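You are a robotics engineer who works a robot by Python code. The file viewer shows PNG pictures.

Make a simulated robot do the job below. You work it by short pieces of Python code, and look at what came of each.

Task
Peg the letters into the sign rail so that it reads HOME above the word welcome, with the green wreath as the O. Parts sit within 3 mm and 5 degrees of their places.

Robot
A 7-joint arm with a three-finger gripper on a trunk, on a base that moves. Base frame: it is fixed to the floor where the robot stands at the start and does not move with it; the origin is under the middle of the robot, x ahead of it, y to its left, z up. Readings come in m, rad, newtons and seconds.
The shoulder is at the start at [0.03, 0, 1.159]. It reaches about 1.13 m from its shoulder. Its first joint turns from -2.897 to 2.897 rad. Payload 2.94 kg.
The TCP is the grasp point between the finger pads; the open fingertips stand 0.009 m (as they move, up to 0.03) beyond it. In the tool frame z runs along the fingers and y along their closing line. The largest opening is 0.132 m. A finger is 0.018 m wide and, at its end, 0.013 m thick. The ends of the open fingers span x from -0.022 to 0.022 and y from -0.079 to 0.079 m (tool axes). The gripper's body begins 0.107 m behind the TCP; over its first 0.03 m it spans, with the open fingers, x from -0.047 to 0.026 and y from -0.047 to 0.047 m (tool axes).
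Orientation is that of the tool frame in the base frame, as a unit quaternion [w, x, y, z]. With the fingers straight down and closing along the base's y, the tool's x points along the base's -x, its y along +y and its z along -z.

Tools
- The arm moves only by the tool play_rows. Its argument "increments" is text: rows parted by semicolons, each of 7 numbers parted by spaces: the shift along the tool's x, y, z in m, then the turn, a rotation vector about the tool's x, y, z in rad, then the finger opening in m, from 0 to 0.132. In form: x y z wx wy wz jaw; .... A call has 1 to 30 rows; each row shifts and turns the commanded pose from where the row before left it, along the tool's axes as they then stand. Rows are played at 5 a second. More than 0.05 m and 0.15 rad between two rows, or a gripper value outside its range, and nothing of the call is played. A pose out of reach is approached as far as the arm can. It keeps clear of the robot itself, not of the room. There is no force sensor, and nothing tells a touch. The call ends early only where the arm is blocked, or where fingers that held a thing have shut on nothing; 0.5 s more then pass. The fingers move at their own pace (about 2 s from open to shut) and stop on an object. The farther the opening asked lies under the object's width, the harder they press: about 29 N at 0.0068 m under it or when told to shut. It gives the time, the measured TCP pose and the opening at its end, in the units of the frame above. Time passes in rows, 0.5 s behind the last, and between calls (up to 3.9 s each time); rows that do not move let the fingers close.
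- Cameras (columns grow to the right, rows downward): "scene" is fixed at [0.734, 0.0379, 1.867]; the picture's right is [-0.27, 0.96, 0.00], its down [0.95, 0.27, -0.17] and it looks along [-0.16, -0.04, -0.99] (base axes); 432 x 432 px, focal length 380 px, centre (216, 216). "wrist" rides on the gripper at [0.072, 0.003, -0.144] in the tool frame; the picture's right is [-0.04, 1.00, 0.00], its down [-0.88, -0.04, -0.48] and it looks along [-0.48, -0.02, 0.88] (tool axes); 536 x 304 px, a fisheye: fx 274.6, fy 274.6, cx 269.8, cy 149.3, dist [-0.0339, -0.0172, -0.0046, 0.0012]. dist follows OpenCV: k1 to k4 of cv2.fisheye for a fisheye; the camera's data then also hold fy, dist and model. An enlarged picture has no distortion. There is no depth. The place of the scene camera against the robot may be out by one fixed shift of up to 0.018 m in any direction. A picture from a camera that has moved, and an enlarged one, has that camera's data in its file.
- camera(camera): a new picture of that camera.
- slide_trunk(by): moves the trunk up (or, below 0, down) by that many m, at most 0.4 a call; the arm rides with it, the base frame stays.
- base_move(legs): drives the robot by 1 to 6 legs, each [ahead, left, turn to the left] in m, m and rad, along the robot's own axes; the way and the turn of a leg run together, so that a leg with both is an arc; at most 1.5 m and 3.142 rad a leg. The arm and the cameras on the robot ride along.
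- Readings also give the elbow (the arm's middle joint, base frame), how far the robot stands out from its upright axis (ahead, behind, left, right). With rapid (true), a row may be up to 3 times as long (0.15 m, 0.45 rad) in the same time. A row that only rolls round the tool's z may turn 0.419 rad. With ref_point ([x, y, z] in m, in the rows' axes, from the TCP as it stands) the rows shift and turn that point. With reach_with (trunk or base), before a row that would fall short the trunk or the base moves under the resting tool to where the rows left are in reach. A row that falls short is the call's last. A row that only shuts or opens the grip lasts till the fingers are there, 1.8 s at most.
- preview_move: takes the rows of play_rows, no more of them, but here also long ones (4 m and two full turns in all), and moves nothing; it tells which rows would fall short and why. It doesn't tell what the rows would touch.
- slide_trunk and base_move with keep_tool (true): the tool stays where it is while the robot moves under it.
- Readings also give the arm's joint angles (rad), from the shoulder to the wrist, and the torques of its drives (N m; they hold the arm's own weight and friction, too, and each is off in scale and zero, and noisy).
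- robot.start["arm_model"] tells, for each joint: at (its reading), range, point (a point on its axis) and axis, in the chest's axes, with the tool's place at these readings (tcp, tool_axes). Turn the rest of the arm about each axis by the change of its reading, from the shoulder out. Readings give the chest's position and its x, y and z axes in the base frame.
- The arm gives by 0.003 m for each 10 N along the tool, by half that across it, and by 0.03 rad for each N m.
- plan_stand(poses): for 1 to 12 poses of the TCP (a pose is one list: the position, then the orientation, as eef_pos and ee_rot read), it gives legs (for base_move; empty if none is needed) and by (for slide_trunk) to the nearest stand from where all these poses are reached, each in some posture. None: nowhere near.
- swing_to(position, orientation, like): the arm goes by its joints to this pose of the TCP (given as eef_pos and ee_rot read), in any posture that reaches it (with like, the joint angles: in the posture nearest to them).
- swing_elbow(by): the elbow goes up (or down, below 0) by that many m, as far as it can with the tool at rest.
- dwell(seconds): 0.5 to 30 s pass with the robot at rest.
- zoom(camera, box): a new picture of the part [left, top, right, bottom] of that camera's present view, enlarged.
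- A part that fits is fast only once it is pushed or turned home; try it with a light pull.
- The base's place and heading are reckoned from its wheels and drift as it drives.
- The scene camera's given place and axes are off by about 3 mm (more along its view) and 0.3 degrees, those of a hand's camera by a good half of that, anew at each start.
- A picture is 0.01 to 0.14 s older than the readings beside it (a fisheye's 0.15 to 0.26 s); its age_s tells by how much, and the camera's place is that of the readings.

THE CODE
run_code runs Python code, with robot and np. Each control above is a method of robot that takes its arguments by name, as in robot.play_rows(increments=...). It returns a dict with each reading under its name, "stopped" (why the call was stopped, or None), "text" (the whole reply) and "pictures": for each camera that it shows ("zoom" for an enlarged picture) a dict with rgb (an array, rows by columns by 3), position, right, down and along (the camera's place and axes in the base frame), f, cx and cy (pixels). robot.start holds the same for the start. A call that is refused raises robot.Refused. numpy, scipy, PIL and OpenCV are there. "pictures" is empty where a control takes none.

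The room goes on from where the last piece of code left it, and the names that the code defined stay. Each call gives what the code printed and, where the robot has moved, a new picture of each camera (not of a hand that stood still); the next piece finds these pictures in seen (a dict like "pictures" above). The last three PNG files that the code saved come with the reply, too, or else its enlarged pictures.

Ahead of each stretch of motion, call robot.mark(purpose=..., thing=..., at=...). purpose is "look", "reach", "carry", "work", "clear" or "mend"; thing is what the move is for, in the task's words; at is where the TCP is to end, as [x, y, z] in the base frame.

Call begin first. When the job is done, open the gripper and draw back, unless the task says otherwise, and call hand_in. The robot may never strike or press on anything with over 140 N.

Request:
begin()

```text
The code runs in /workdir/runs/start0.
time: 0.0
eef_pos: [0.4841, -0.1159, 1.1023]
ee_rot: [-0.001, 0.001, 1.0, 0.0]
opening: 0.1319
joint angles: [0.253, -0.037, 0.372, 1.855, 0.0, 0.949, -0.255]
joint torques: [0.24, -19.85, -16.24, -9.73, 0.32, -0.38, 0.46]
elbow: [0.1328, -0.027, 1.5775]
trunk travel left (down, up): [-0.222, 0.318]
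robot x, y, heading: [0.0009, -0.0012, 0.001]
stands out: [0.543, 0.27, 0.275, 0.27]
chest position: [0.0038, 0.0005, 1.1573]
chest axes: [[1.0, 0.0, -0.0033], [0.0, 1.0, -0.0002], [0.0033, 0.0002, 1.0]]
at 0 s; pictures: scene, wrist
```

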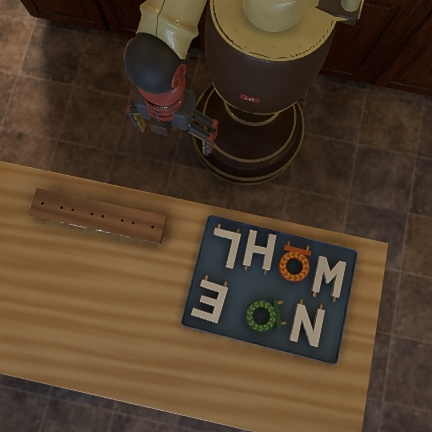

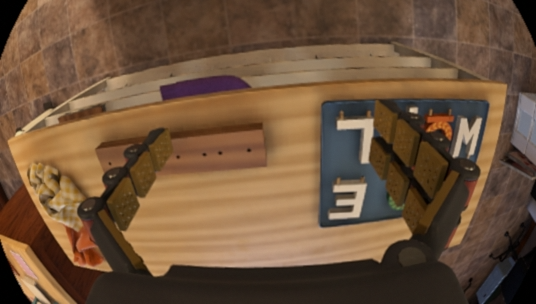

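```python
import json
from PIL import Image
s=robot.start
for k,v in s.items():
    if k!='pictures': print(k, v)
for k,p in s['pictures'].items():
    print(k,{a:b for a,b in p.items() if a!='rgb'})
z1=robot.zoom(camera='scene',box=[175,200,370,375])
z2=robot.zoom(camera='scene',box=[20,150,180,290])
for z in (z1,z2):
    p=z['pictures']['zoom']; print(p['rgb'].shape,{a:b for a,b in p.items() if a!='rgb'})
```

```text
stopped None
text time: 0.0
eef_pos: [0.4841, -0.1159, 1.1023]
ee_rot: [-0.001, 0.001, 1.0, 0.0]
opening: 0.1319
joint angles: [0.253, -0.037, 0.372, 1.855, 0.0, 0.949, -0.255]
joint torques: [0.24, -19.85, -16.24, -9.73, 0.32, -0.38, 0.46]
elbow: [0.1328, -0.027, 1.5775]
trunk travel left (down, up): [-0.222, 0.318]
robot x, y, heading: [0.0009, -0.0012, 0.001]
stands out: [0.543, 0.27, 0.275, 0.27]
chest position: [0.0038, 0.0005, 1.1573]
chest axes: [[1.0, 0.0, -0.0033], [0.0, 1.0, -0.0002], [0.0033, 0.0002, 1.0]]
time 0.0
eef_pos [0.4841, -0.1159, 1.1023]
ee_rot [-0.001, 0.001, 1.0, 0.0]
opening 0.1319
joint angles [0.253, -0.037, 0.372, 1.855, 0.0, 0.949, -0.255]
joint torques [0.24, -19.85, -16.24, -9.73, 0.32, -0.38, 0.46]
elbow [0.1328, -0.027, 1.5775]
trunk travel left (down, up) [-0.222, 0.318]
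robot x, y, heading [0.0009, -0.0012, 0.001]
stands out [0.543, 0.27, 0.275, 0.27]
chest position [0.0038, 0.0005, 1.1573]
chest axes [[1.0, 0.0, -0.0033], [0.0, 1.0, -0.0002], [0.0033, 0.0002, 1.0]]
arm_model {'at': [0.25377, -0.03613, 0.37123, 1.85494, 0.0007, 0.94928, -0.25412], 'range': [[-2.86234, 2.86234], [-1.46608, 2.05949], [-0.45379, 1.65806], [0.03491, 2.56563], [-2.86234, 2.86234], [-2.00713, 2.00713], [-3.00197, 3.00197]], 'point': [[0.0267, -0.0002, -0.1768], [0.0261, -0.0002, 0.0012], [0.0176, 0.0017, 0.2246], [0.1261, -0.0266, 0.4224], [0.2537, -0.0597, 0.38], [0.4755, -0.117, 0.2178], [0.4759, -0.117, 0.1478]], 'axis': [[0.0033, 0.0002, -1.0], [0.2511, 0.968, 0.001], [0.2511, 0.968, 0.001], [0.2511, 0.968, 0.001], [0.7901, -0.2043, -0.5779], [0.2514, 0.9679, 0.0016], [0.0056, 0.0002, -1.0]], 'slides': [False, False, False, False, False, False, False], 'tcp': [0.477, -0.117, -0.0502], 'tool_axes': [[-1.0, 0.0, -0.0056], [0.0, 1.0, 0.0002], [0.0056, 0.0002, -1.0]]}
scene {'position': array([0.734 , 0.0379, 1.867 ]), 'right': array([-0.2716,  0.9624,  0.    ]), 'down': array([ 0.9491,  0.2679, -0.1656]), 'along': array([-0.1594, -0.045 , -0.9862]), 'f': 380.3, 'cx': 216.0, 'cy': 216.0, 'age_s': 0.13}
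wrist {'position': array([ 0.4121, -0.1125,  1.2479]), 'right': array([ 0.0428,  0.9991, -0.001 ]), 'down': array([ 0.88  , -0.0373,  0.4735]), 'along': array([ 0.4731, -0.0212, -0.8807]), 'f': 274.6, 'cx': 269.8, 'cy': 149.3, 'fy': 274.6, 'dist': array([-0.0339, -0.0172, -0.0046,  0.0012]), 'model': 'fisheye', 'age_s': 0.179}
(432, 432, 3) {'position': array([0.734 , 0.0379, 1.867 ]), 'right': array([-0.2716,  0.9624,  0.    ]), 'down': array([ 0.9491,  0.2679, -0.1656]), 'along': array([-0.1594, -0.045 , -0.9862]), 'f': 842.6, 'cx': 90.8, 'cy': 57.6, 'age_s': 0.13}
(432, 432, 3) {'position': array([0.734 , 0.0379, 1.867 ]), 'right': array([-0.2716,  0.9624,  0.    ]), 'down': array([ 0.9491,  0.2679, -0.1656]), 'along': array([-0.1594, -0.045 , -0.9862]), 'f': 1026.9, 'cx': 529.2, 'cy': 205.2, 'age_s': 0.13}
at 0 s; pictures: 002_zoom.png, 003_zoom.png
```

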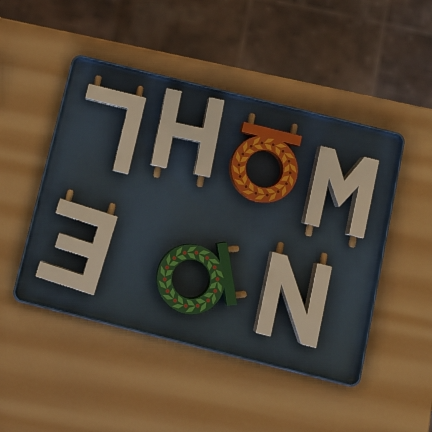

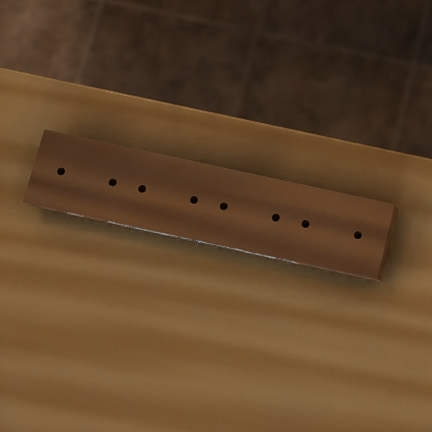

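```python
def Z(cam,box,name=None,scale=1):
    z=robot.zoom(camera=cam,box=box)['pictures']['zoom']
    if name:
        im=Image.fromarray(z['rgb'])
        if scale!=1: im=im.resize((int(im.width*scale),int(im.height*scale)),Image.LANCZOS)
        im.save(name)
    return z
a=Z('scene',[25,180,100,255],'a.png',2)
b=Z('scene',[97,190,172,265],'b.png',2)
c=Z('wrist',[90,90,280,220],'c.png',2)
print(c['rgb'].shape,{k:v for k,v in c.items() if k!='rgb'})
```

```text
(536, 536, 3) {'position': array([ 0.4121, -0.1125,  1.2479]), 'right': array([ 0.0428,  0.9991, -0.001 ]), 'down': array([ 0.88  , -0.0373,  0.4735]), 'along': array([ 0.4731, -0.0212, -0.8807]), 'f': 627.5, 'cx': 512.0, 'cy': 250.8, 'age_s': 0.179}
at 0 s; pictures: a.png, b.png, c.png
```

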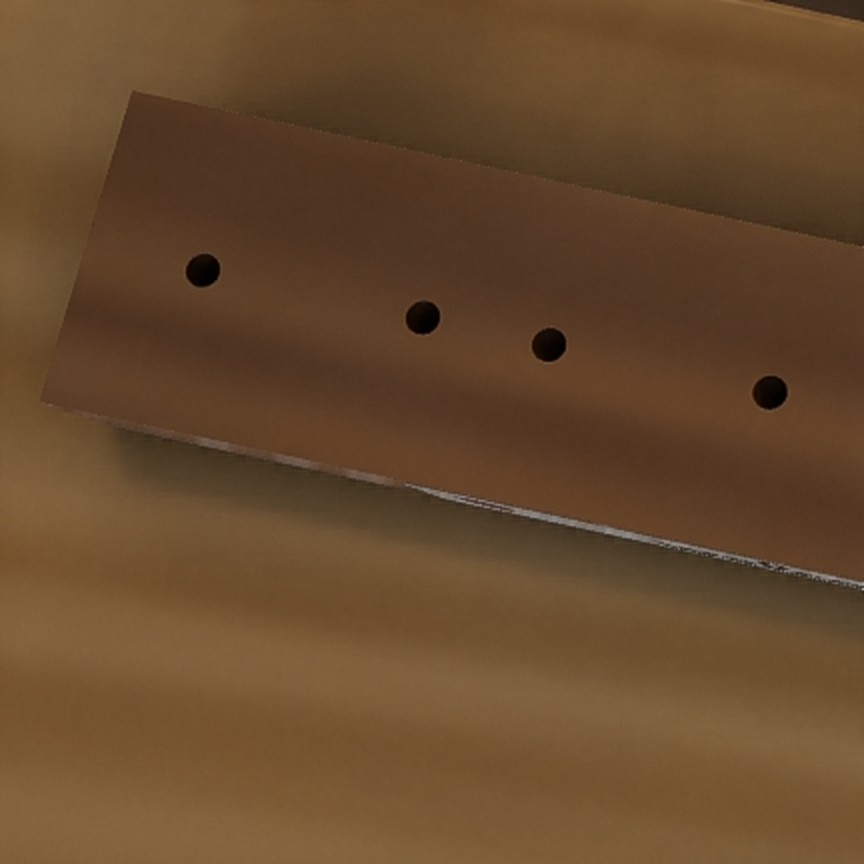

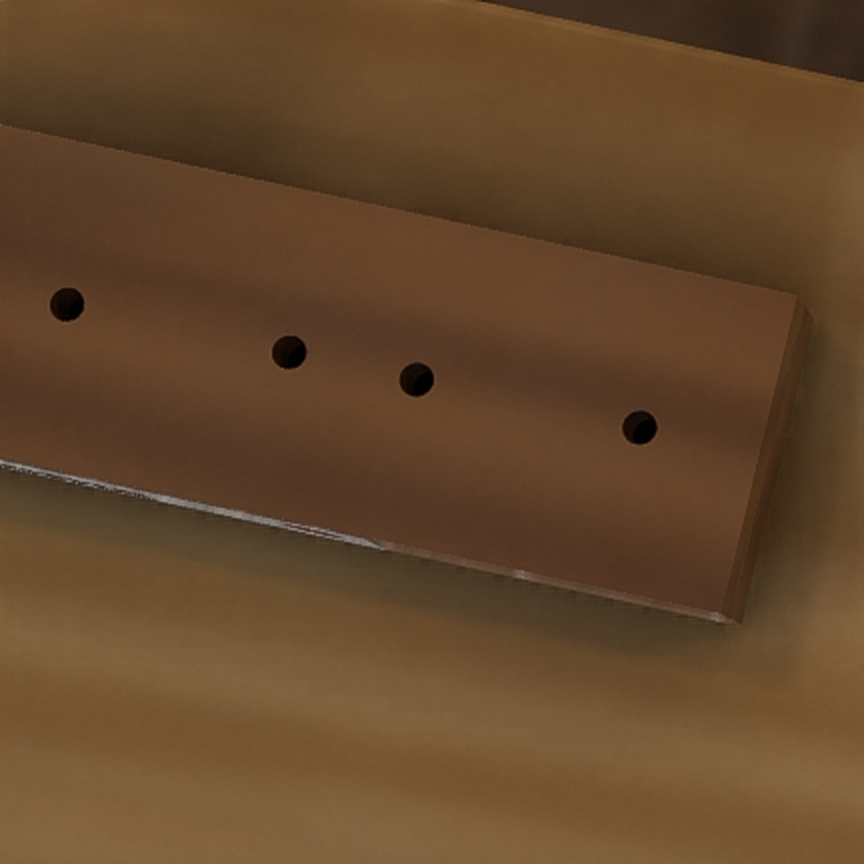

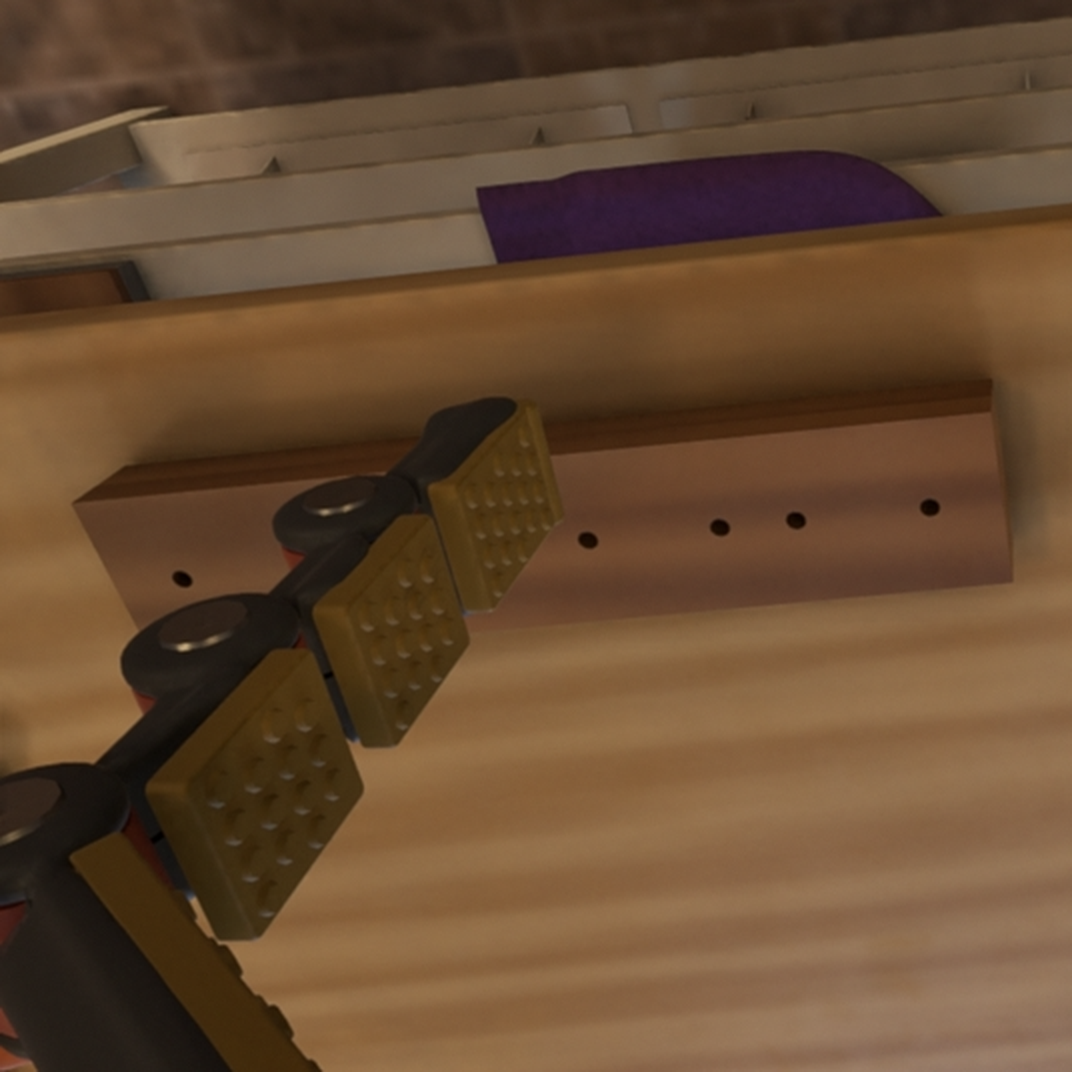

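```python
zs={}
zs['railA']=a; zs['railB']=b; zs['w_rail']=c
zs['H']=Z('scene',[226,218,298,290],'a.png',2)
zs['E']=Z('scene',[174,264,246,336],'b.png',2)
zs['wLE']=Z('wrist',[300,100,430,230],'c.png',2)
```

```text
at 0 s; pictures: a.png, b.png, c.png
```

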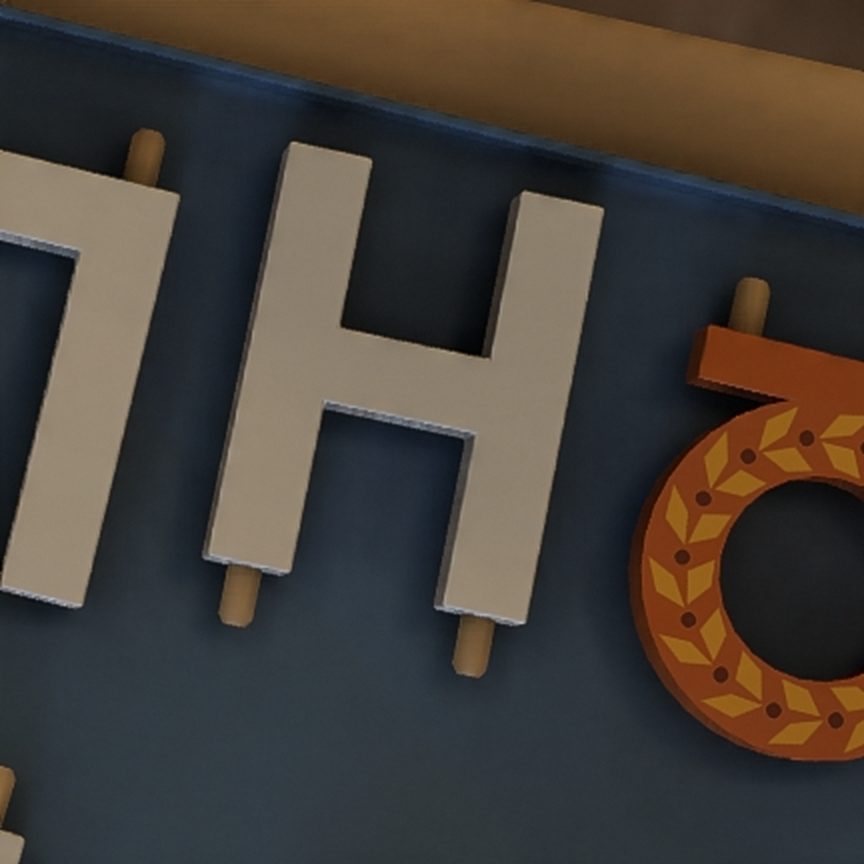

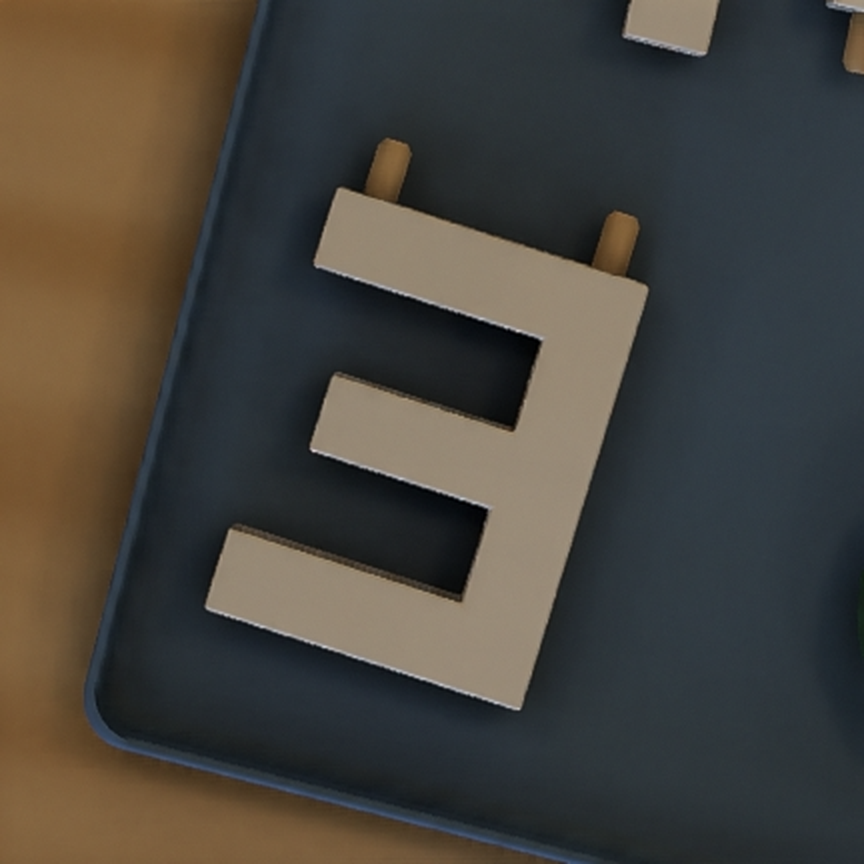

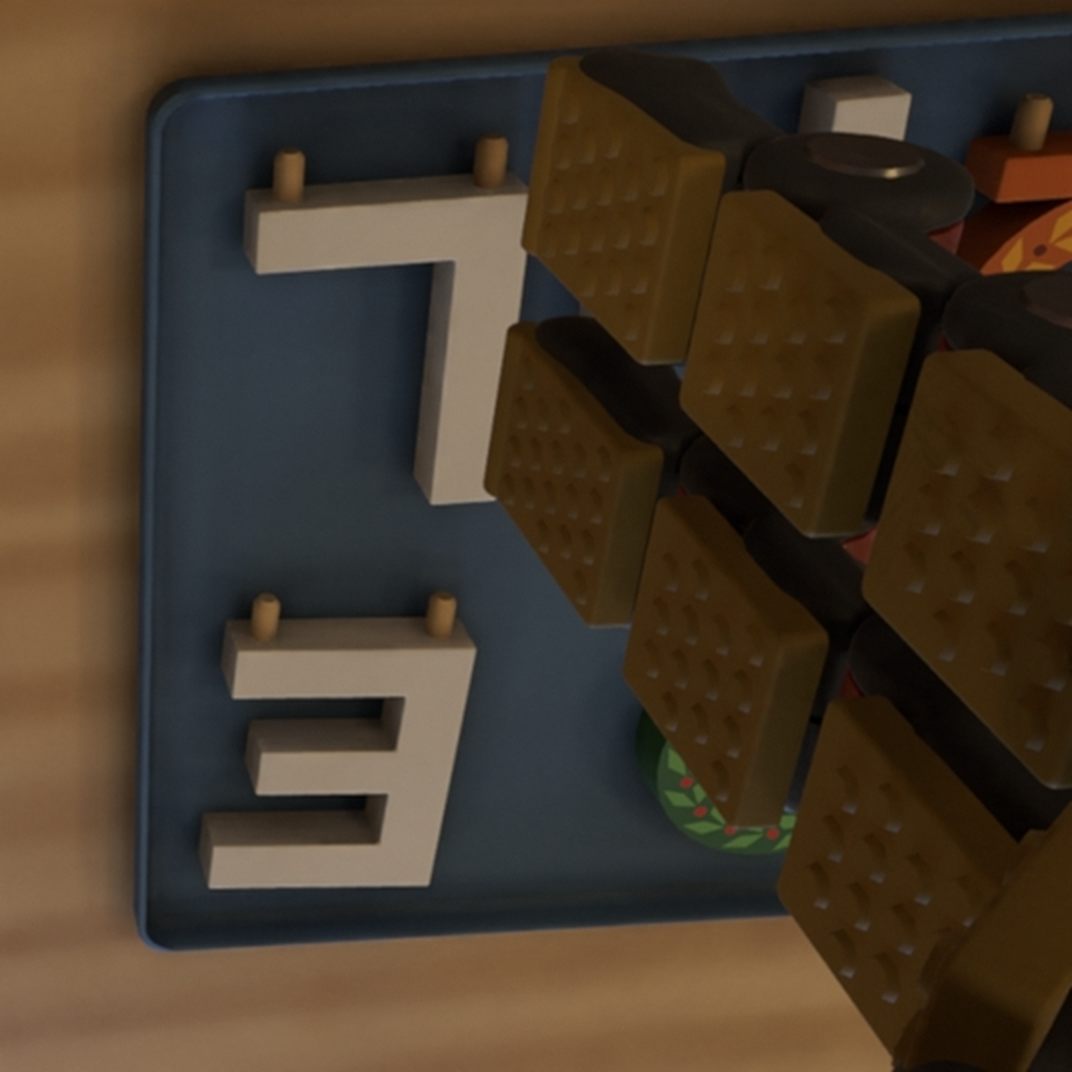

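```python
zs['M']=Z('scene',[293,243,365,315],'a.png',2)
zs['O']=Z('scene',[230,280,302,352],'b.png',2)
zs['grip']=Z('scene',[115,60,235,180],'c.png',2)
```

```text
at 0 s; pictures: a.png, b.png, c.png
```

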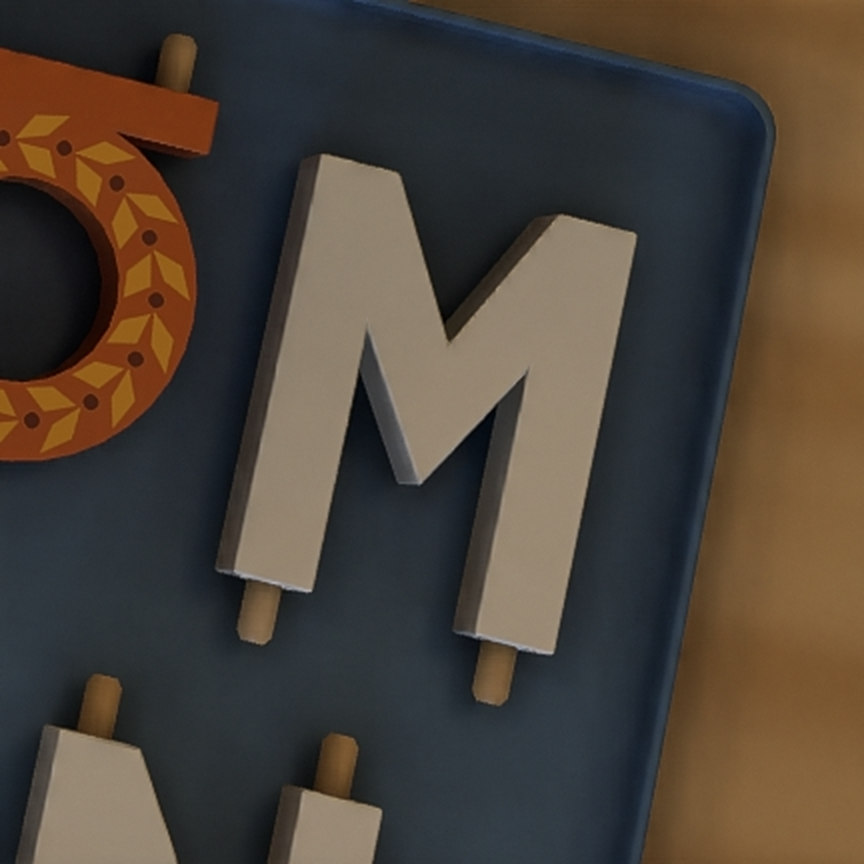

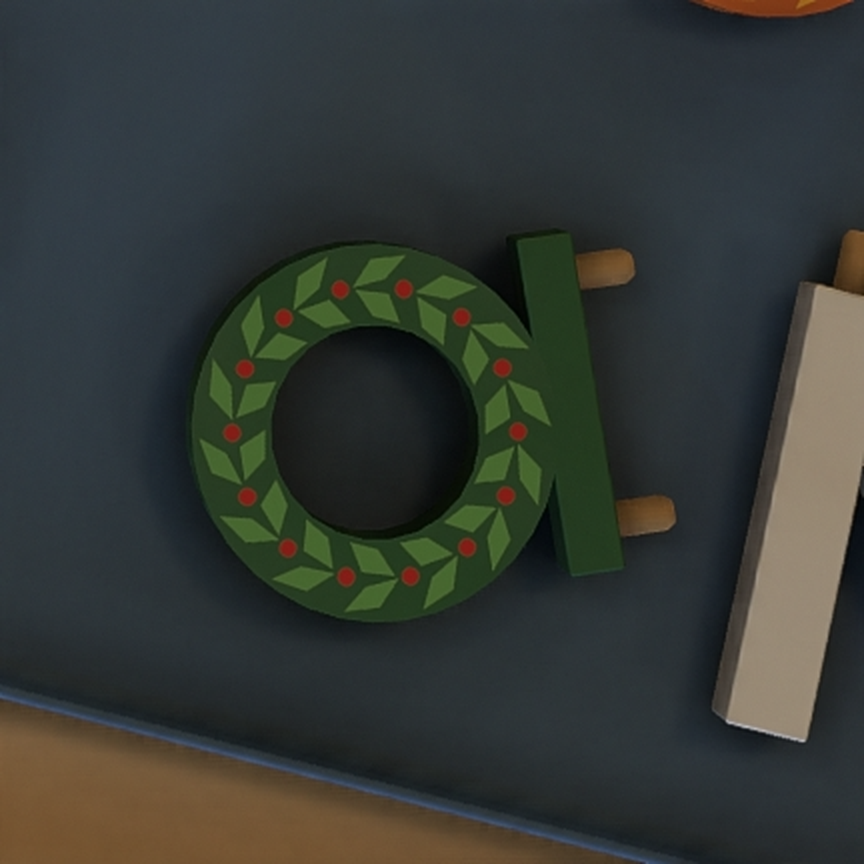

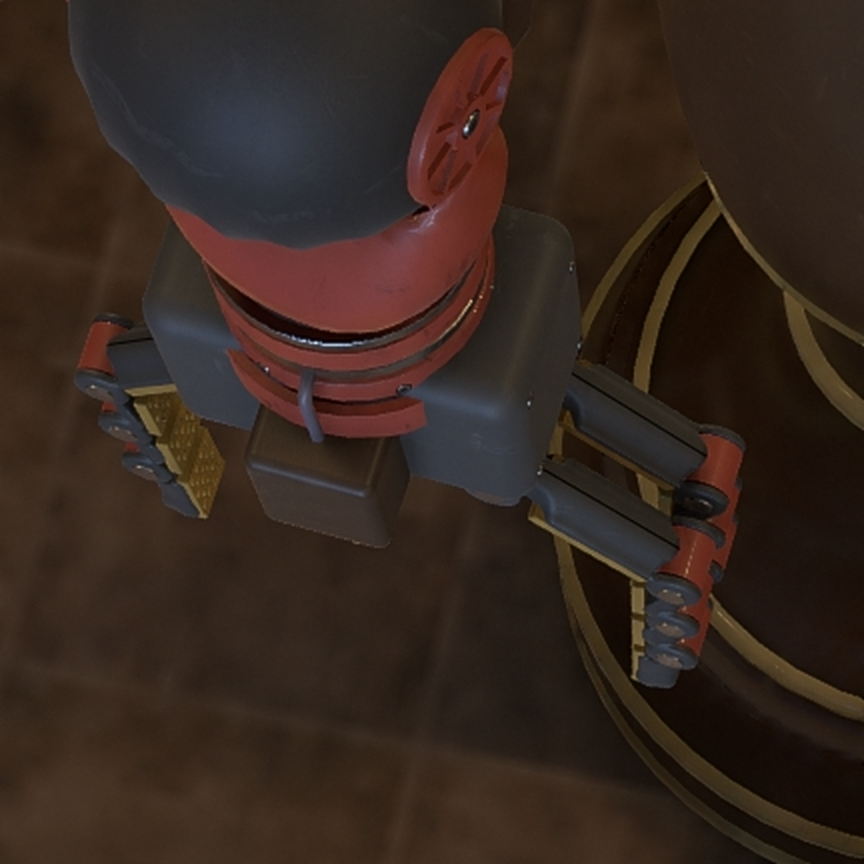

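```python
import cv2
from scipy.optimize import least_squares
from scipy.spatial.transform import Rotation as Rot
np.set_printoptions(precision=4,suppress=True,linewidth=160)
def ray(p,u,v,s=1):
    d=p['along']+p['right']*(u/s-p['cx'])/p['f']+p['down']*(v/s-p['cy'])/p['f']
    return np.array(p['position'],float),d/np.linalg.norm(d)
def tri(rays):
    A=np.zeros((3,3));b=np.zeros(3)
    for o,d in rays:
        M=np.eye(3)-np.outer(d,d);A+=M;b+=M@o
    X=np.linalg.solve(A,b)
    return X,np.concatenate([(np.eye(3)-np.outer(d,d))@(X-o) for o,d in rays])
def onz(p,u,v,z,s=1,sh=np.zeros(3)):
    o,d=ray(p,u,v,s);o=o+sh
    return o+d*(z-o[2])/d[2]
pairs=[('E bl',('E',337,187),('wLE',238,651)),('E br',('E',648,286),('wLE',476,645)),('E tl',('E',205,608),('wLE',210,888)),('E tr',('E',521,709),('wLE',430,884)),
('E in',('E',542,339),('wLE',405,696)),('E mid',('E',310,450),('wLE',256,794)),
('L top',('E',625,37),('wLE',431,504)),('L in',('H',78,250),('wLE',454,260)),('H top',('H',372,159),('wLE',909,93)),('H top2',('H',292,142),('wLE',837,99)),
('h8',('railB',639.5,427.5),('w_rail',930,507.5)),('h7',('railB',416.5,379.5),('w_rail',796,520.5)),('h6',('railB',289,352),('w_rail',720,527.5)),('h5',('railB',67,304.5),('w_rail',588,540)),('h1',('railA',203,270.5),('w_rail',182.5,579)),
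('r1',('railB',797,294),('w_rail',992,411)),('r2',('railB',724,614),('w_rail',1013,581)),('r3',('railA',133,91),('w_rail',75,503))]
def run(sh,pr=False):
    res=[]
    for n,a,b in pairs:
        o,d=ray(zs[a[0]],a[1],a[2],2)
        X,r=tri([(o+sh,d),ray(zs[b[0]],b[1],b[2],2)])
        res+=list(r)
        if pr: print(n,X,np.linalg.norm(r[:3])*2)
    return np.r_[res,sh*0.02]
run(np.zeros(3),True)
r=least_squares(run,np.zeros(3));print(r.x);run(r.x,True)
```

```text
E bl [0.7427 0.0031 0.801 ] 0.00525490974096573
E br [0.7452 0.0769 0.798 ] 0.0027243755723462735
E tl [0.8416 0.0011 0.7968] 0.006887321152825103
E tr [0.844  0.0751 0.7952] 0.004233255543369558
E in [0.7632 0.057  0.7987] 0.003503869446379449
E mid [0.8015 0.0136 0.7975] 0.005464734979963523
L top [0.6922 0.0562 0.8014] 0.002038681142004561
L in [0.6125 0.0516 0.8073] 0.0002277165983314608
H top [0.567  0.1207 0.8502] 0.03412455320056957
H top2 [0.5679 0.1033 0.8512] 0.03606115848859537
h8 [ 0.6424 -0.1646  0.8237] 0.011369377583759036
h7 [ 0.6464 -0.2186  0.8225] 0.013885482094156631
h6 [ 0.6487 -0.2499  0.8212] 0.015305901038407791
h5 [ 0.653  -0.3049  0.8187] 0.017304424330361147
h1 [ 0.6666 -0.4811  0.8112] 0.021796927239040434
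r1 [ 0.6012 -0.1377  0.8276] 0.010239911455000245
r2 [ 0.6794 -0.1334  0.8197] 0.009593928953163104
r3 [ 0.6297 -0.5135  0.8095] 0.023611508103051702
[-0.2722 -0.1252 -0.5241]
E bl [ 0.4635 -0.0936  1.1779] 0.0010065667890377982
E br [ 0.464  -0.082   1.1773] 0.0012736733350578039
E tl [ 0.4788 -0.0939  1.1775] 0.0008100132223430151
E tr [ 0.4792 -0.0824  1.1772] 0.0011214135309011491
E in [ 0.4667 -0.0852  1.1775] 0.0012035958714301485
E mid [ 0.4726 -0.0919  1.1775] 0.0009937726491455775
L top [ 0.4557 -0.0852  1.1777] 0.001365073843617763
L in [ 0.4434 -0.0859  1.1783] 0.0015528286475328496
H top [ 0.4363 -0.0749  1.1846] 0.004068611563943101
H top2 [ 0.4364 -0.0776  1.1847] 0.004325717873402374
h8 [ 0.4478 -0.1196  1.1817] 0.00025482769696121455
h7 [ 0.4483 -0.1279  1.1818] 0.00010038244396362227
h6 [ 0.4486 -0.1327  1.1818] 0.00031500262269054864
h5 [ 0.4492 -0.1411  1.1817] 0.0006380364369840354
h1 [ 0.4511 -0.1678  1.1812] 0.0014986322800577595
r1 [ 0.4415 -0.1155  1.182 ] 0.00038968929349004805
r2 [ 0.4536 -0.1148  1.181 ] 0.0005038146717204304
r3 [ 0.4454 -0.1726  1.1811] 0.001846262558159775
at 0 s; pictures: none, as the robot has not moved
```

```python
pairs=[p for p in pairs if not p[0].startswith('H top')]
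pairs+= [('H tr',('H',604,208),('wLE',909,93)),('H tr2',('H',524,191),('wLE',837,99))]
def run(x,pr=False):
    sh=x[:3];Rs=Rot.from_rotvec(x[3:6]);Rw=Rot.from_rotvec(x[6:9])
    res=[]
    for n,a,b in pairs:
        o,d=ray(zs[a[0]],a[1],a[2],2);o2,d2=ray(zs[b[0]],b[1],b[2],2)
        X,r=tri([(o+sh,Rs.apply(d)),(o2,Rw.apply(d2))])
        res+=list(r[:3]*2/np.linalg.norm(X-o-sh)/0.0005)
        if pr: print(n,X,round(np.linalg.norm(r[:3])*2,4))
    return np.r_[res,sh/0.009,x[3:6]/0.004,x[6:9]/0.004]
r=least_squares(run,np.zeros(9));print(r.x);_=run(r.x,True)
```

```text
[ 0.0131  0.0096 -0.0097  0.0022 -0.004   0.0006 -0.0007  0.0017 -0.0008]
E bl [0.7612 0.0121 0.7728] 0.0001
E br [0.7633 0.0884 0.7711] 0.0003
E tl [0.8617 0.0094 0.7726] 0.0003
E tr [0.8637 0.0857 0.7719] 0.0
E in [0.7818 0.0677 0.7722] 0.0
E mid [0.8209 0.0226 0.772 ] 0.0002
L top [0.7093 0.0676 0.7716] 0.0
L in [0.6271 0.0638 0.773 ] 0.0001
h8 [ 0.6585 -0.1632  0.7894] 0.0
h7 [ 0.6621 -0.2195  0.7898] 0.0001
h6 [ 0.6641 -0.2518  0.7897] 0.0001
h5 [ 0.6677 -0.3083  0.7897] 0.0002
h1 [ 0.6789 -0.4854  0.7906] 0.0004
r1 [ 0.616  -0.1354  0.7892] 0.0007
r2 [ 0.6967 -0.1302  0.7878] 0.0006
r3 [ 0.6409 -0.5177  0.79  ] 0.0006
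H tr [0.5831 0.182  0.7716] 0.0004
H tr2 [0.5842 0.1627 0.7714] 0.0
at 0 s; pictures: none, as the robot has not moved
```

```python
cal0=r.x.copy()
zs['w_cab']=Z('wrist',[150,20,430,140],'a.png',2)
zs['w_face']=Z('wrist',[170,110,270,180],'b.png',2)
zs['s_rob']=Z('scene',[160,0,400,240],'c.png',2)
for k in ('w_cab','s_rob'): print({a:b for a,b in zs[k].items() if a!='rgb'})
```

```text
{'position': array([ 0.4121, -0.1125,  1.2479]), 'right': array([ 0.0428,  0.9991, -0.001 ]), 'down': array([ 0.88  , -0.0373,  0.4735]), 'along': array([ 0.4731, -0.0212, -0.8807]), 'f': 420.2, 'cx': 218.5, 'cy': 403.0, 'age_s': 0.179}
{'position': array([0.734 , 0.0379, 1.867 ]), 'right': array([-0.2716,  0.9624,  0.    ]), 'down': array([ 0.9491,  0.2679, -0.1656]), 'along': array([-0.1594, -0.045 , -0.9862]), 'f': 684.6, 'cx': 100.8, 'cy': 388.8, 'age_s': 0.13}
at 0 s; pictures: a.png, b.png, c.png
```

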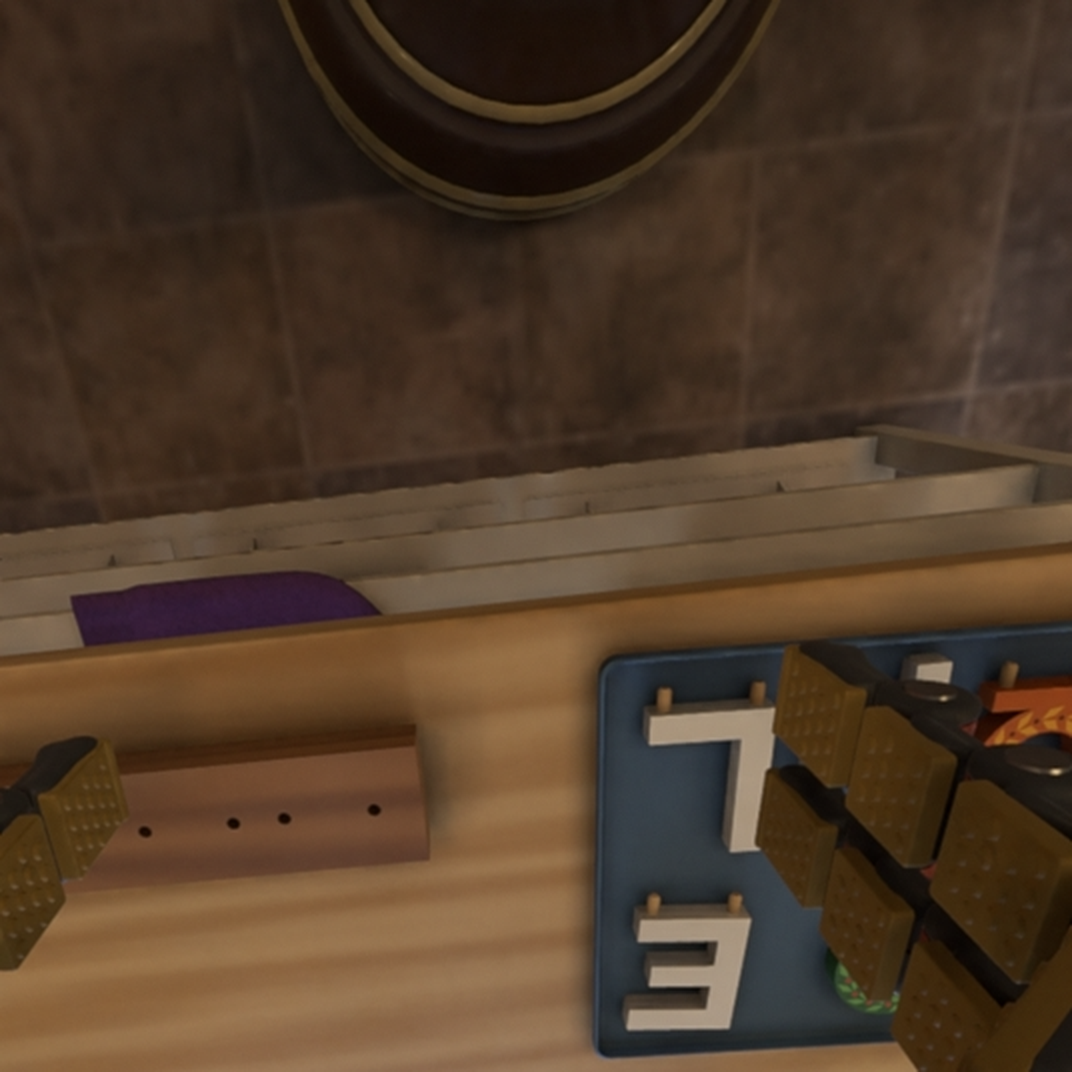

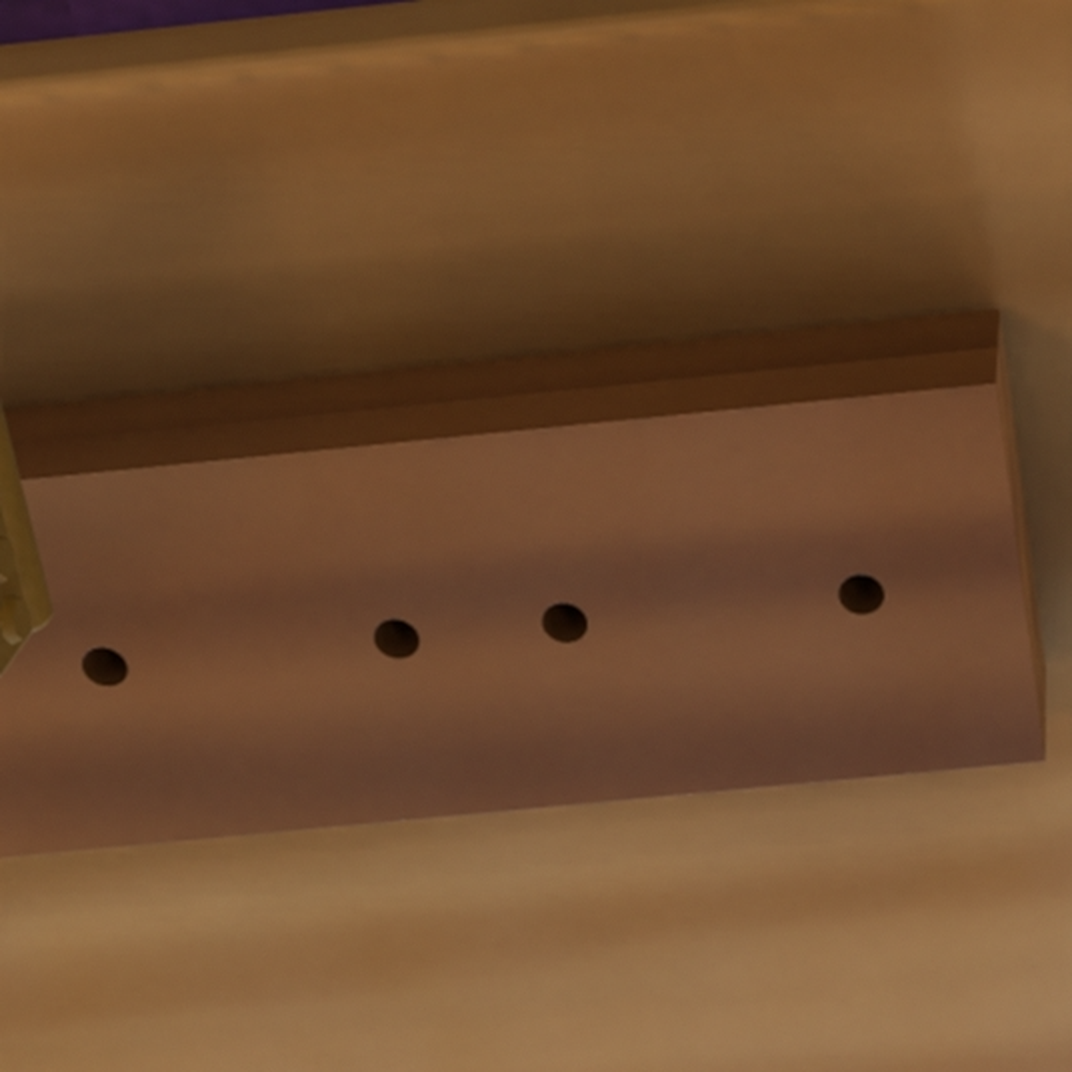

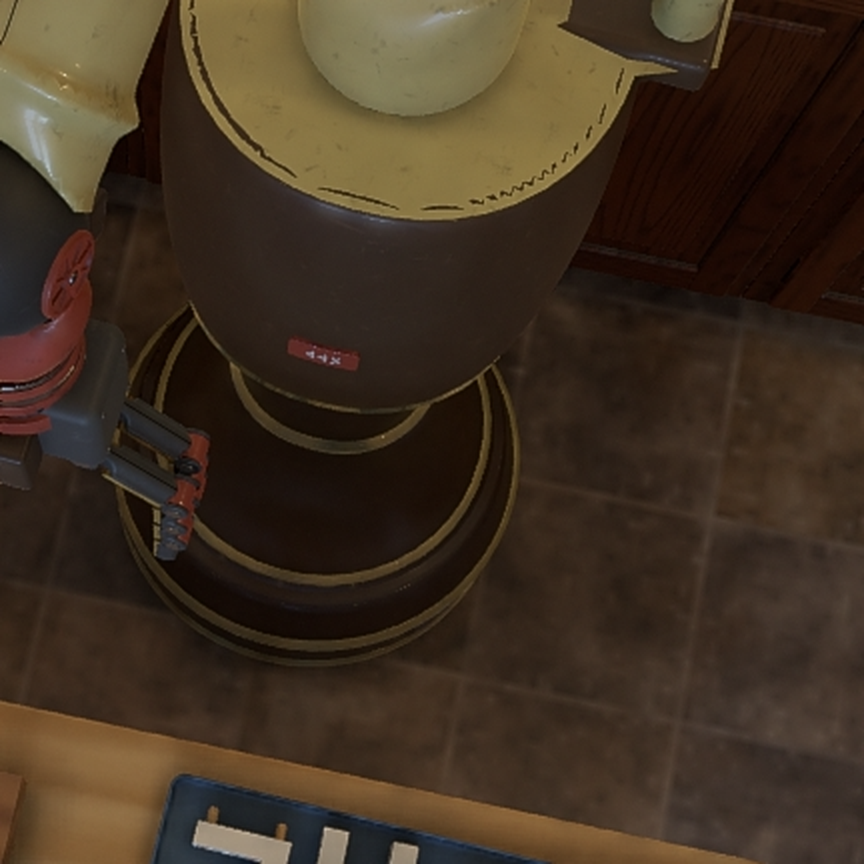

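```python
p=zs['w_cab']
print('panel foot',onz(p,860,428,0,2),'bottom shelf z=.05',onz(p,876,437,0.05,2),onz(p,0,535,0.05,2),'z=0',onz(p,876,437,0.0,2),onz(p,0,535,0.0,2),'z=.1',onz(p,876,437,0.1,2),onz(p,0,535,0.1,2))
print('left panel foot',onz(zs['w_rail'],167,107,0,2))
print('base front',onz(p,520,222,0.04,2))
print('table edge',onz(p,0,665,0.75,2),onz(p,1070,551,0.75,2))
for z in (0.3,0.45,0.6):print('purple',onz(p,290,572,z,2),onz(p,72,597,z,2))
sp=robot.start['pictures']['scene']
def sray(p,u,v,s=1,cal=None):
    cal=cal0 if cal is None else cal
    o,d=ray(p,u,v,s);return o+cal[:3],Rot.from_rotvec(cal[3:6]).apply(d)
def sonz(p,u,v,z,s=1,cal=None):
    o,d=sray(p,u,v,s,cal);return o+d*(z-o[2])/d[2]
for uv in [(0,161),(388,243),(362,431),(0,374),(300,431)]: print('table',sonz(sp,*uv,0.75))
for uv in [(209,215),(358,249),(337,364),(181,326)]: print('tray',sonz(sp,*uv,0.76))
am=robot.start['arm_model']
P0=np.array(am['point']);A0=np.array(am['axis']);A0/=np.linalg.norm(A0,axis=1)[:,None];q0=np.array(am['at']);lim=np.array(am['range'])
T0=np.array(am['tcp']);R0=np.array(am['tool_axes']).T
def rod(a,t):
    K=np.array([[0,-a[2],a[1]],[a[2],0,-a[0]],[-a[1],a[0],0]]);return np.eye(3)+np.sin(t)*K+(1-np.cos(t))*K@K
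def fk(q,cp,cR=np.eye(3)):
    R=np.eye(3);t=np.zeros(3);pts=[];axs=[]
    for i in range(7):
        pts.append(cR@(R@P0[i]+t)+cp);axs.append(cR@R@A0[i])
        Ri=rod(A0[i],q[i]-q0[i]);t=R@(P0[i]-Ri@P0[i])+t;R=R@Ri
    return cR@(R@T0+t)+cp,cR@R@R0,np.array(pts),np.array(axs)
print(fk(q0,np.array(s['chest position']),np.array(s['chest axes']).T)[0])
```

```text
panel foot [0.5248 0.456  0.    ] bottom shelf z=.05 [0.5321 0.4562 0.05  ] [ 0.6059 -0.7257  0.05  ] z=0 [0.5371 0.48   0.    ] [ 0.614  -0.7513  0.    ] z=.1 [0.5271 0.4325 0.1   ] [ 0.5978 -0.7001  0.1   ]
left panel foot [ 0.6149 -0.9515  0.    ]
base front [ 0.2781 -0.0093  0.04  ]
table edge [ 0.5694 -0.3898  0.75  ] [0.5279 0.2482 0.75  ]
purple [ 0.6186 -0.2863  0.3   ] [ 0.6359 -0.536   0.3   ]
purple [ 0.586  -0.2588  0.45  ] [ 0.6005 -0.4689  0.45  ]
purple [ 0.5533 -0.2313  0.6   ] [ 0.5651 -0.4019  0.6   ]
table [ 0.5884 -0.6741  0.75  ]
table [0.5128 0.5039 0.75  ]
table [1.0316 0.5391 0.75  ]
table [ 1.1604 -0.4542  0.75  ]
table [1.0771 0.3779 0.75  ]
tray [ 0.577  -0.0207  0.76  ]
tray [0.5555 0.42   0.76  ]
tray [0.8804 0.4321 0.76  ]
tray [ 0.9002 -0.0095  0.76  ]
[ 0.4806 -0.1165  1.1055]
at 0 s; pictures: none, as the robot has not moved
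```

```python
def q2R(q): return Rot.from_quat([q[1],q[2],q[3],q[0]]).as_matrix()
def R2q(R):
    q=Rot.from_matrix(R).as_quat();return [q[3],q[0],q[1],q[2]]
pe=np.array(s['eef_pos']);Re=q2R(s['ee_rot'])
def toolray(p,u,v,sc,pe,Re):
    o,d=ray(p,u,v,sc);return Re.T@(o-pe),Re.T@d
print('cam in tool',Re.T@(zs['w_rail']['position']-pe),[Re.T@zs['w_rail'][k] for k in('right','down','along')])
for uv in [(538,405),(565,520),(443,490),(495,607),(430,517),(470,640),(330,600),(397,742),(308,650),(364,788),(183,793),(258,937)]:
    o,d=toolray(zs['w_rail'],*uv,2,pe,Re);print(uv,o+d*(-0.066-o[1])/d[1])
for uv in [(548,62),(523,245),(688,155),(640,360),(508,328),(484,487),(630,450),(588,624)]:
    o,d=toolray(zs['wLE'],*uv,2,pe,Re);print(uv,o+d*(0.066-o[1])/d[1])
zt=0.772
L={'H':[(210,555),(526,622),(604,208),(292,142)],'M':[(240,572),(555,654),(636,233),(323,154)],'E':[(648,286),(337,187),(205,608),(521,709)],'O':[(624,568),(569,233),(517,239),(572,576)]}
for k,v in L.items():
    P=np.array([sonz(zs[k],*uv,zt,2) for uv in v]);print(k,P[:,:2].tolist(),np.linalg.norm(P-np.roll(P,1,0),axis=1))
for uv in [(192,432),(272,432),(480,432),(375,245),(378,622),(375,326),(378,540)]: print(sonz(zs['O'],*uv,zt,2))
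# thickness from wrist view of E and L
Rw=Rot.from_rotvec(cal0[6:9])
for top,bot in [((476,645),(456,617)),((238,651),(226,621)),((210,888),(200,853)),((431,504),(414,475)),((258,273),(244,247)),((256,794),(246,760))]:
    o,d=ray(zs['wLE'],*top,2);d=Rw.apply(d);X=o+d*(zt-o[2])/d[2]
    o,d=ray(zs['wLE'],*bot,2);d=Rw.apply(d);t=(X-o)[:2]@d[:2]/(d[:2]@d[:2]);print('thick',zt-(o+d*t)[2])
o,d=ray(zs['w_face'],995,383,2);X=o+d*(0.7897-o[2])/d[2];o,d=ray(zs['w_face'],998,310,2);t=(X-o)[:2]@d[:2]/(d[:2]@d[:2]);print('rail h',0.7897-(o+d*t)[2])
```

```text
cam in tool [ 0.0723  0.0033 -0.1455] [array([-0.0408,  0.9992,  0.0009]), array([-0.8791, -0.0355, -0.4753]), array([-0.4749, -0.0203,  0.8798])]
(538, 405) [ 0.0053 -0.066   0.0114]
(565, 520) [-0.0125 -0.066   0.011 ]
(443, 490) [ 0.008  -0.066  -0.0186]
(495, 607) [-0.0105 -0.066  -0.0146]
(430, 517) [ 0.0069 -0.066  -0.0229]
(470, 640) [-0.0101 -0.066  -0.0224]
(330, 600) [ 0.0096 -0.066  -0.0441]
(397, 742) [-0.0097 -0.066  -0.0417]
(308, 650) [ 0.0076 -0.066  -0.0496]
(364, 788) [-0.0095 -0.066  -0.0491]
(183, 793) [ 0.0076 -0.066  -0.0692]
(258, 937) [-0.0091 -0.066  -0.0685]
(548, 62) [0.0212 0.066  0.0071]
(523, 245) [0.0044 0.066  0.0061]
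(688, 155) [ 0.0229  0.066  -0.0204]
(640, 360) [ 0.0056  0.066  -0.0194]
(508, 328) [-0.0042  0.066   0.0065]
(484, 487) [-0.0212  0.066   0.0061]
(630, 450) [-0.0017  0.066  -0.0207]
(588, 624) [-0.0192  0.066  -0.0196]
H [[0.688178015997846, 0.11295376064538631], [0.6830406583823578, 0.18866478108511803], [0.5830664335078966, 0.18208307680150304], [0.5880206558601058, 0.10622423065383427]] [0.1004 0.0759 0.1002 0.076 ]
M [[0.7061040603844467, 0.31954377901454084], [0.7043861056712607, 0.39450855018301095], [0.6040701002561308, 0.39131962277926996], [0.6060920551212308, 0.31585217712681146]] [0.1001 0.075  0.1004 0.0755]
E [[0.7634054047287886, 0.08825518416993657], [0.7612636091911287, 0.01196727539095472], [0.8617627850950426, 0.009281634307435768], [0.8636562052622557, 0.08570653452318908]] [0.1003 0.0763 0.1005 0.0764]
O [[0.826101271934647, 0.26030864175982715], [0.7564897594536072, 0.22950775241107707], [0.7611047071802677, 0.2182047593621822], [0.8310793406486248, 0.24923804013675083]] [0.0121 0.0761 0.0122 0.0765]
[0.8238 0.1568 0.772 ]
[0.8188 0.1746 0.772 ]
[0.8057 0.2208 0.772 ]
[0.7714 0.1868 0.772 ]
[0.8531 0.2089 0.772 ]
[0.7892 0.1914 0.772 ]
[0.8355 0.2043 0.772 ]
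thick 0.016518966556627657
thick 0.016882260145201555
thick 0.017622530952489557
thick 0.017547076988244648
thick 0.01880058701014109
thick 0.01753632687780382
rail h 0.0339445075398318
at 0 s; pictures: none, as the robot has not moved
```

```python
yaw=np.radians(3.62);e1=np.array([np.cos(yaw),np.sin(yaw),0]);e2=np.array([-e1[1],e1[0],0]);ez=np.array([0,0,1.])
h8=np.array([0.6585,-0.1632,0.7897])
slot={k:h8-e2*(0.0282+0.0888*i) for i,k in enumerate('EMOH')}
print({k:(v,v@e1,v@e2) for k,v in slot.items()})
def ik(p,R,cp,cR,qi,w=1e-3):
    def f(q):
        t,Rq,_,_=fk(q,cp,cR)
        return np.r_[t-p,0.3*Rot.from_matrix(Rq@R.T).as_rotvec(),w*(q-qi)]
    r=least_squares(f,np.clip(qi,lim[:,0]+1e-4,lim[:,1]-1e-4),bounds=(lim[:,0],lim[:,1]))
    return r.x,np.linalg.norm(r.fun[:3]),np.linalg.norm(r.fun[3:6])/0.3
def mkR(y,z):
    z=np.array(z,float);z/=np.linalg.norm(z);y=np.array(y,float);y=y-z*(y@z);y/=np.linalg.norm(y);return np.c_[np.cross(y,z),y,z]
cR=rod(ez,yaw)
for b1 in (0.255,0.265,0.275):
  for b2 in (-0.23,-0.3):
    for psi in (0,10):
      for dz in (0.06,):
        cp=e1*(b1+0.003)+e2*b2+ez*(1.1573+dz)
        zt_=rod(ez,-np.radians(psi))@(-e1)
        R=mkR(ez,zt_);p=slot['E']+ez*0.09-zt_*0.022
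        q,ep,er=ik(p,R,cp,cR,np.array([0,1.4,0.2,1.0,0,1.9,-1.57]))
        print(b1,b2,psi,dz,q,round(ep,4),round(er,4))
R=mkR(ez,-e1);p=slot['E']+ez*0.09+e1*0.022
print(robot.plan_stand(poses=[list(p)+R2q(R),list(p+0.03*ez)+R2q(R)])['text'])
```

```text
{'E': (array([ 0.6603, -0.1913,  0.7897]), np.float64(0.6468818603151096), np.float64(-0.23265133600752724)), 'M': (array([ 0.6659, -0.28  ,  0.7897]), np.float64(0.6468818603151096), np.float64(-0.3214513360075272)), 'O': (array([ 0.6715, -0.3686,  0.7897]), np.float64(0.6468818603151097), np.float64(-0.4102513360075273)), 'H': (array([ 0.6771, -0.4572,  0.7897]), np.float64(0.6468818603151096), np.float64(-0.49905133600752727))}
0.255 -0.23 0 0.06 [ 0.0038  1.3215  0.237   1.1501 -0.0041  2.0071 -1.5723] 0.0 0.0
0.255 -0.23 10 0.06 [ 0.0814  1.3128  0.2496  1.1506  0.1025  2.0005 -1.5275] 0.0 0.0
0.255 -0.3 0 0.06 [-0.1033  1.3525  0.1783  1.1752  0.114   2.0071 -1.5225] 0.0 0.0
0.255 -0.3 10 0.06 [-0.0265  1.3102  0.2501  1.158   0.2203  1.9883 -1.4801] 0.0 0.0
0.265 -0.23 0 0.06 [ 0.0038  1.2976  0.2616  1.1732 -0.0042  1.9832 -1.5722] 0.0 0.0
0.265 -0.23 10 0.06 [ 0.0827  1.2936  0.2643  1.1801  0.1     1.9758 -1.5308] 0.0 0.0
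0.265 -0.3 0 0.06 [-0.1049  1.3047  0.2558  1.1632  0.1149  1.9896 -1.524 ] 0.0 0.0
0.265 -0.3 10 0.06 [-0.027   1.2909  0.2652  1.1871  0.2184  1.9639 -1.4858] 0.0 0.0
0.275 -0.23 0 0.06 [ 0.0039  1.2798  0.2743  1.2032 -0.0042  1.9583 -1.5721] 0.0 0.0
0.275 -0.23 10 0.06 [ 0.084   1.2754  0.2784  1.2088  0.0975  1.9514 -1.5339] 0.0 0.0
0.275 -0.3 0 0.06 [-0.1065  1.2863  0.2693  1.1929  0.1154  1.9648 -1.5264] 0.0 0.0
0.275 -0.3 10 0.06 [-0.0274  1.2728  0.2792  1.2157  0.2167  1.9399 -1.4913] 0.0 0.0
legs: None
by: None
at 0 s; pictures: scene, wrist
```

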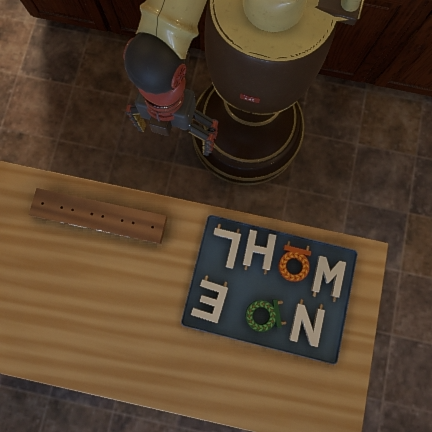

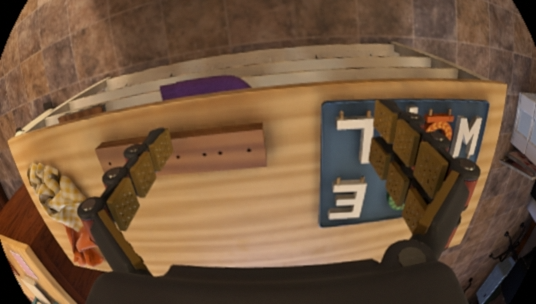

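```python
def rows_between(poses,jaws):
    out=[]
    for (pa,Ra),(pb,Rb),j in zip(poses[:-1],poses[1:],jaws):
        d=Ra.T@(pb-pa);w=Rot.from_matrix(Ra.T@Rb).as_rotvec()
        out.append(' '.join('%.6f'%x for x in (*d,*w))+' %.4f'%j)
    return out
def pitchR(a): # a: angle of tool z from straight down toward -x
    return mkR([0,1,0],[-np.sin(a),0,-np.cos(a)])
for X in (0.36,0.38,0.39,0.40,0.41):
  for zz in (0.82,):
    Rv=mkR([-1,0,0],[0,0,-1]);Rh=mkR(ez,[-1,0,0])
    poses=[(pe,Re),(np.array([0.45,0,0.85]),Rv),(np.array([X,0,zz+0.03]),Rh),(np.array([X,0,zz]),Rh)]
    t=robot.preview_move(increments=';'.join(rows_between(poses,[0.1]*3)))
    print(X,zz,t['text'])
print(t.keys())
```

```text
0.36 0.82 every row is in reach
0.38 0.82 every row is in reach
0.39 0.82 every row is in reach
0.4 0.82 every row is in reach
0.41 0.82 every row is in reach
dict_keys(['stopped', 'text', 'every row is in reach', 'pictures'])
at 0 s; pictures: scene, wrist
```

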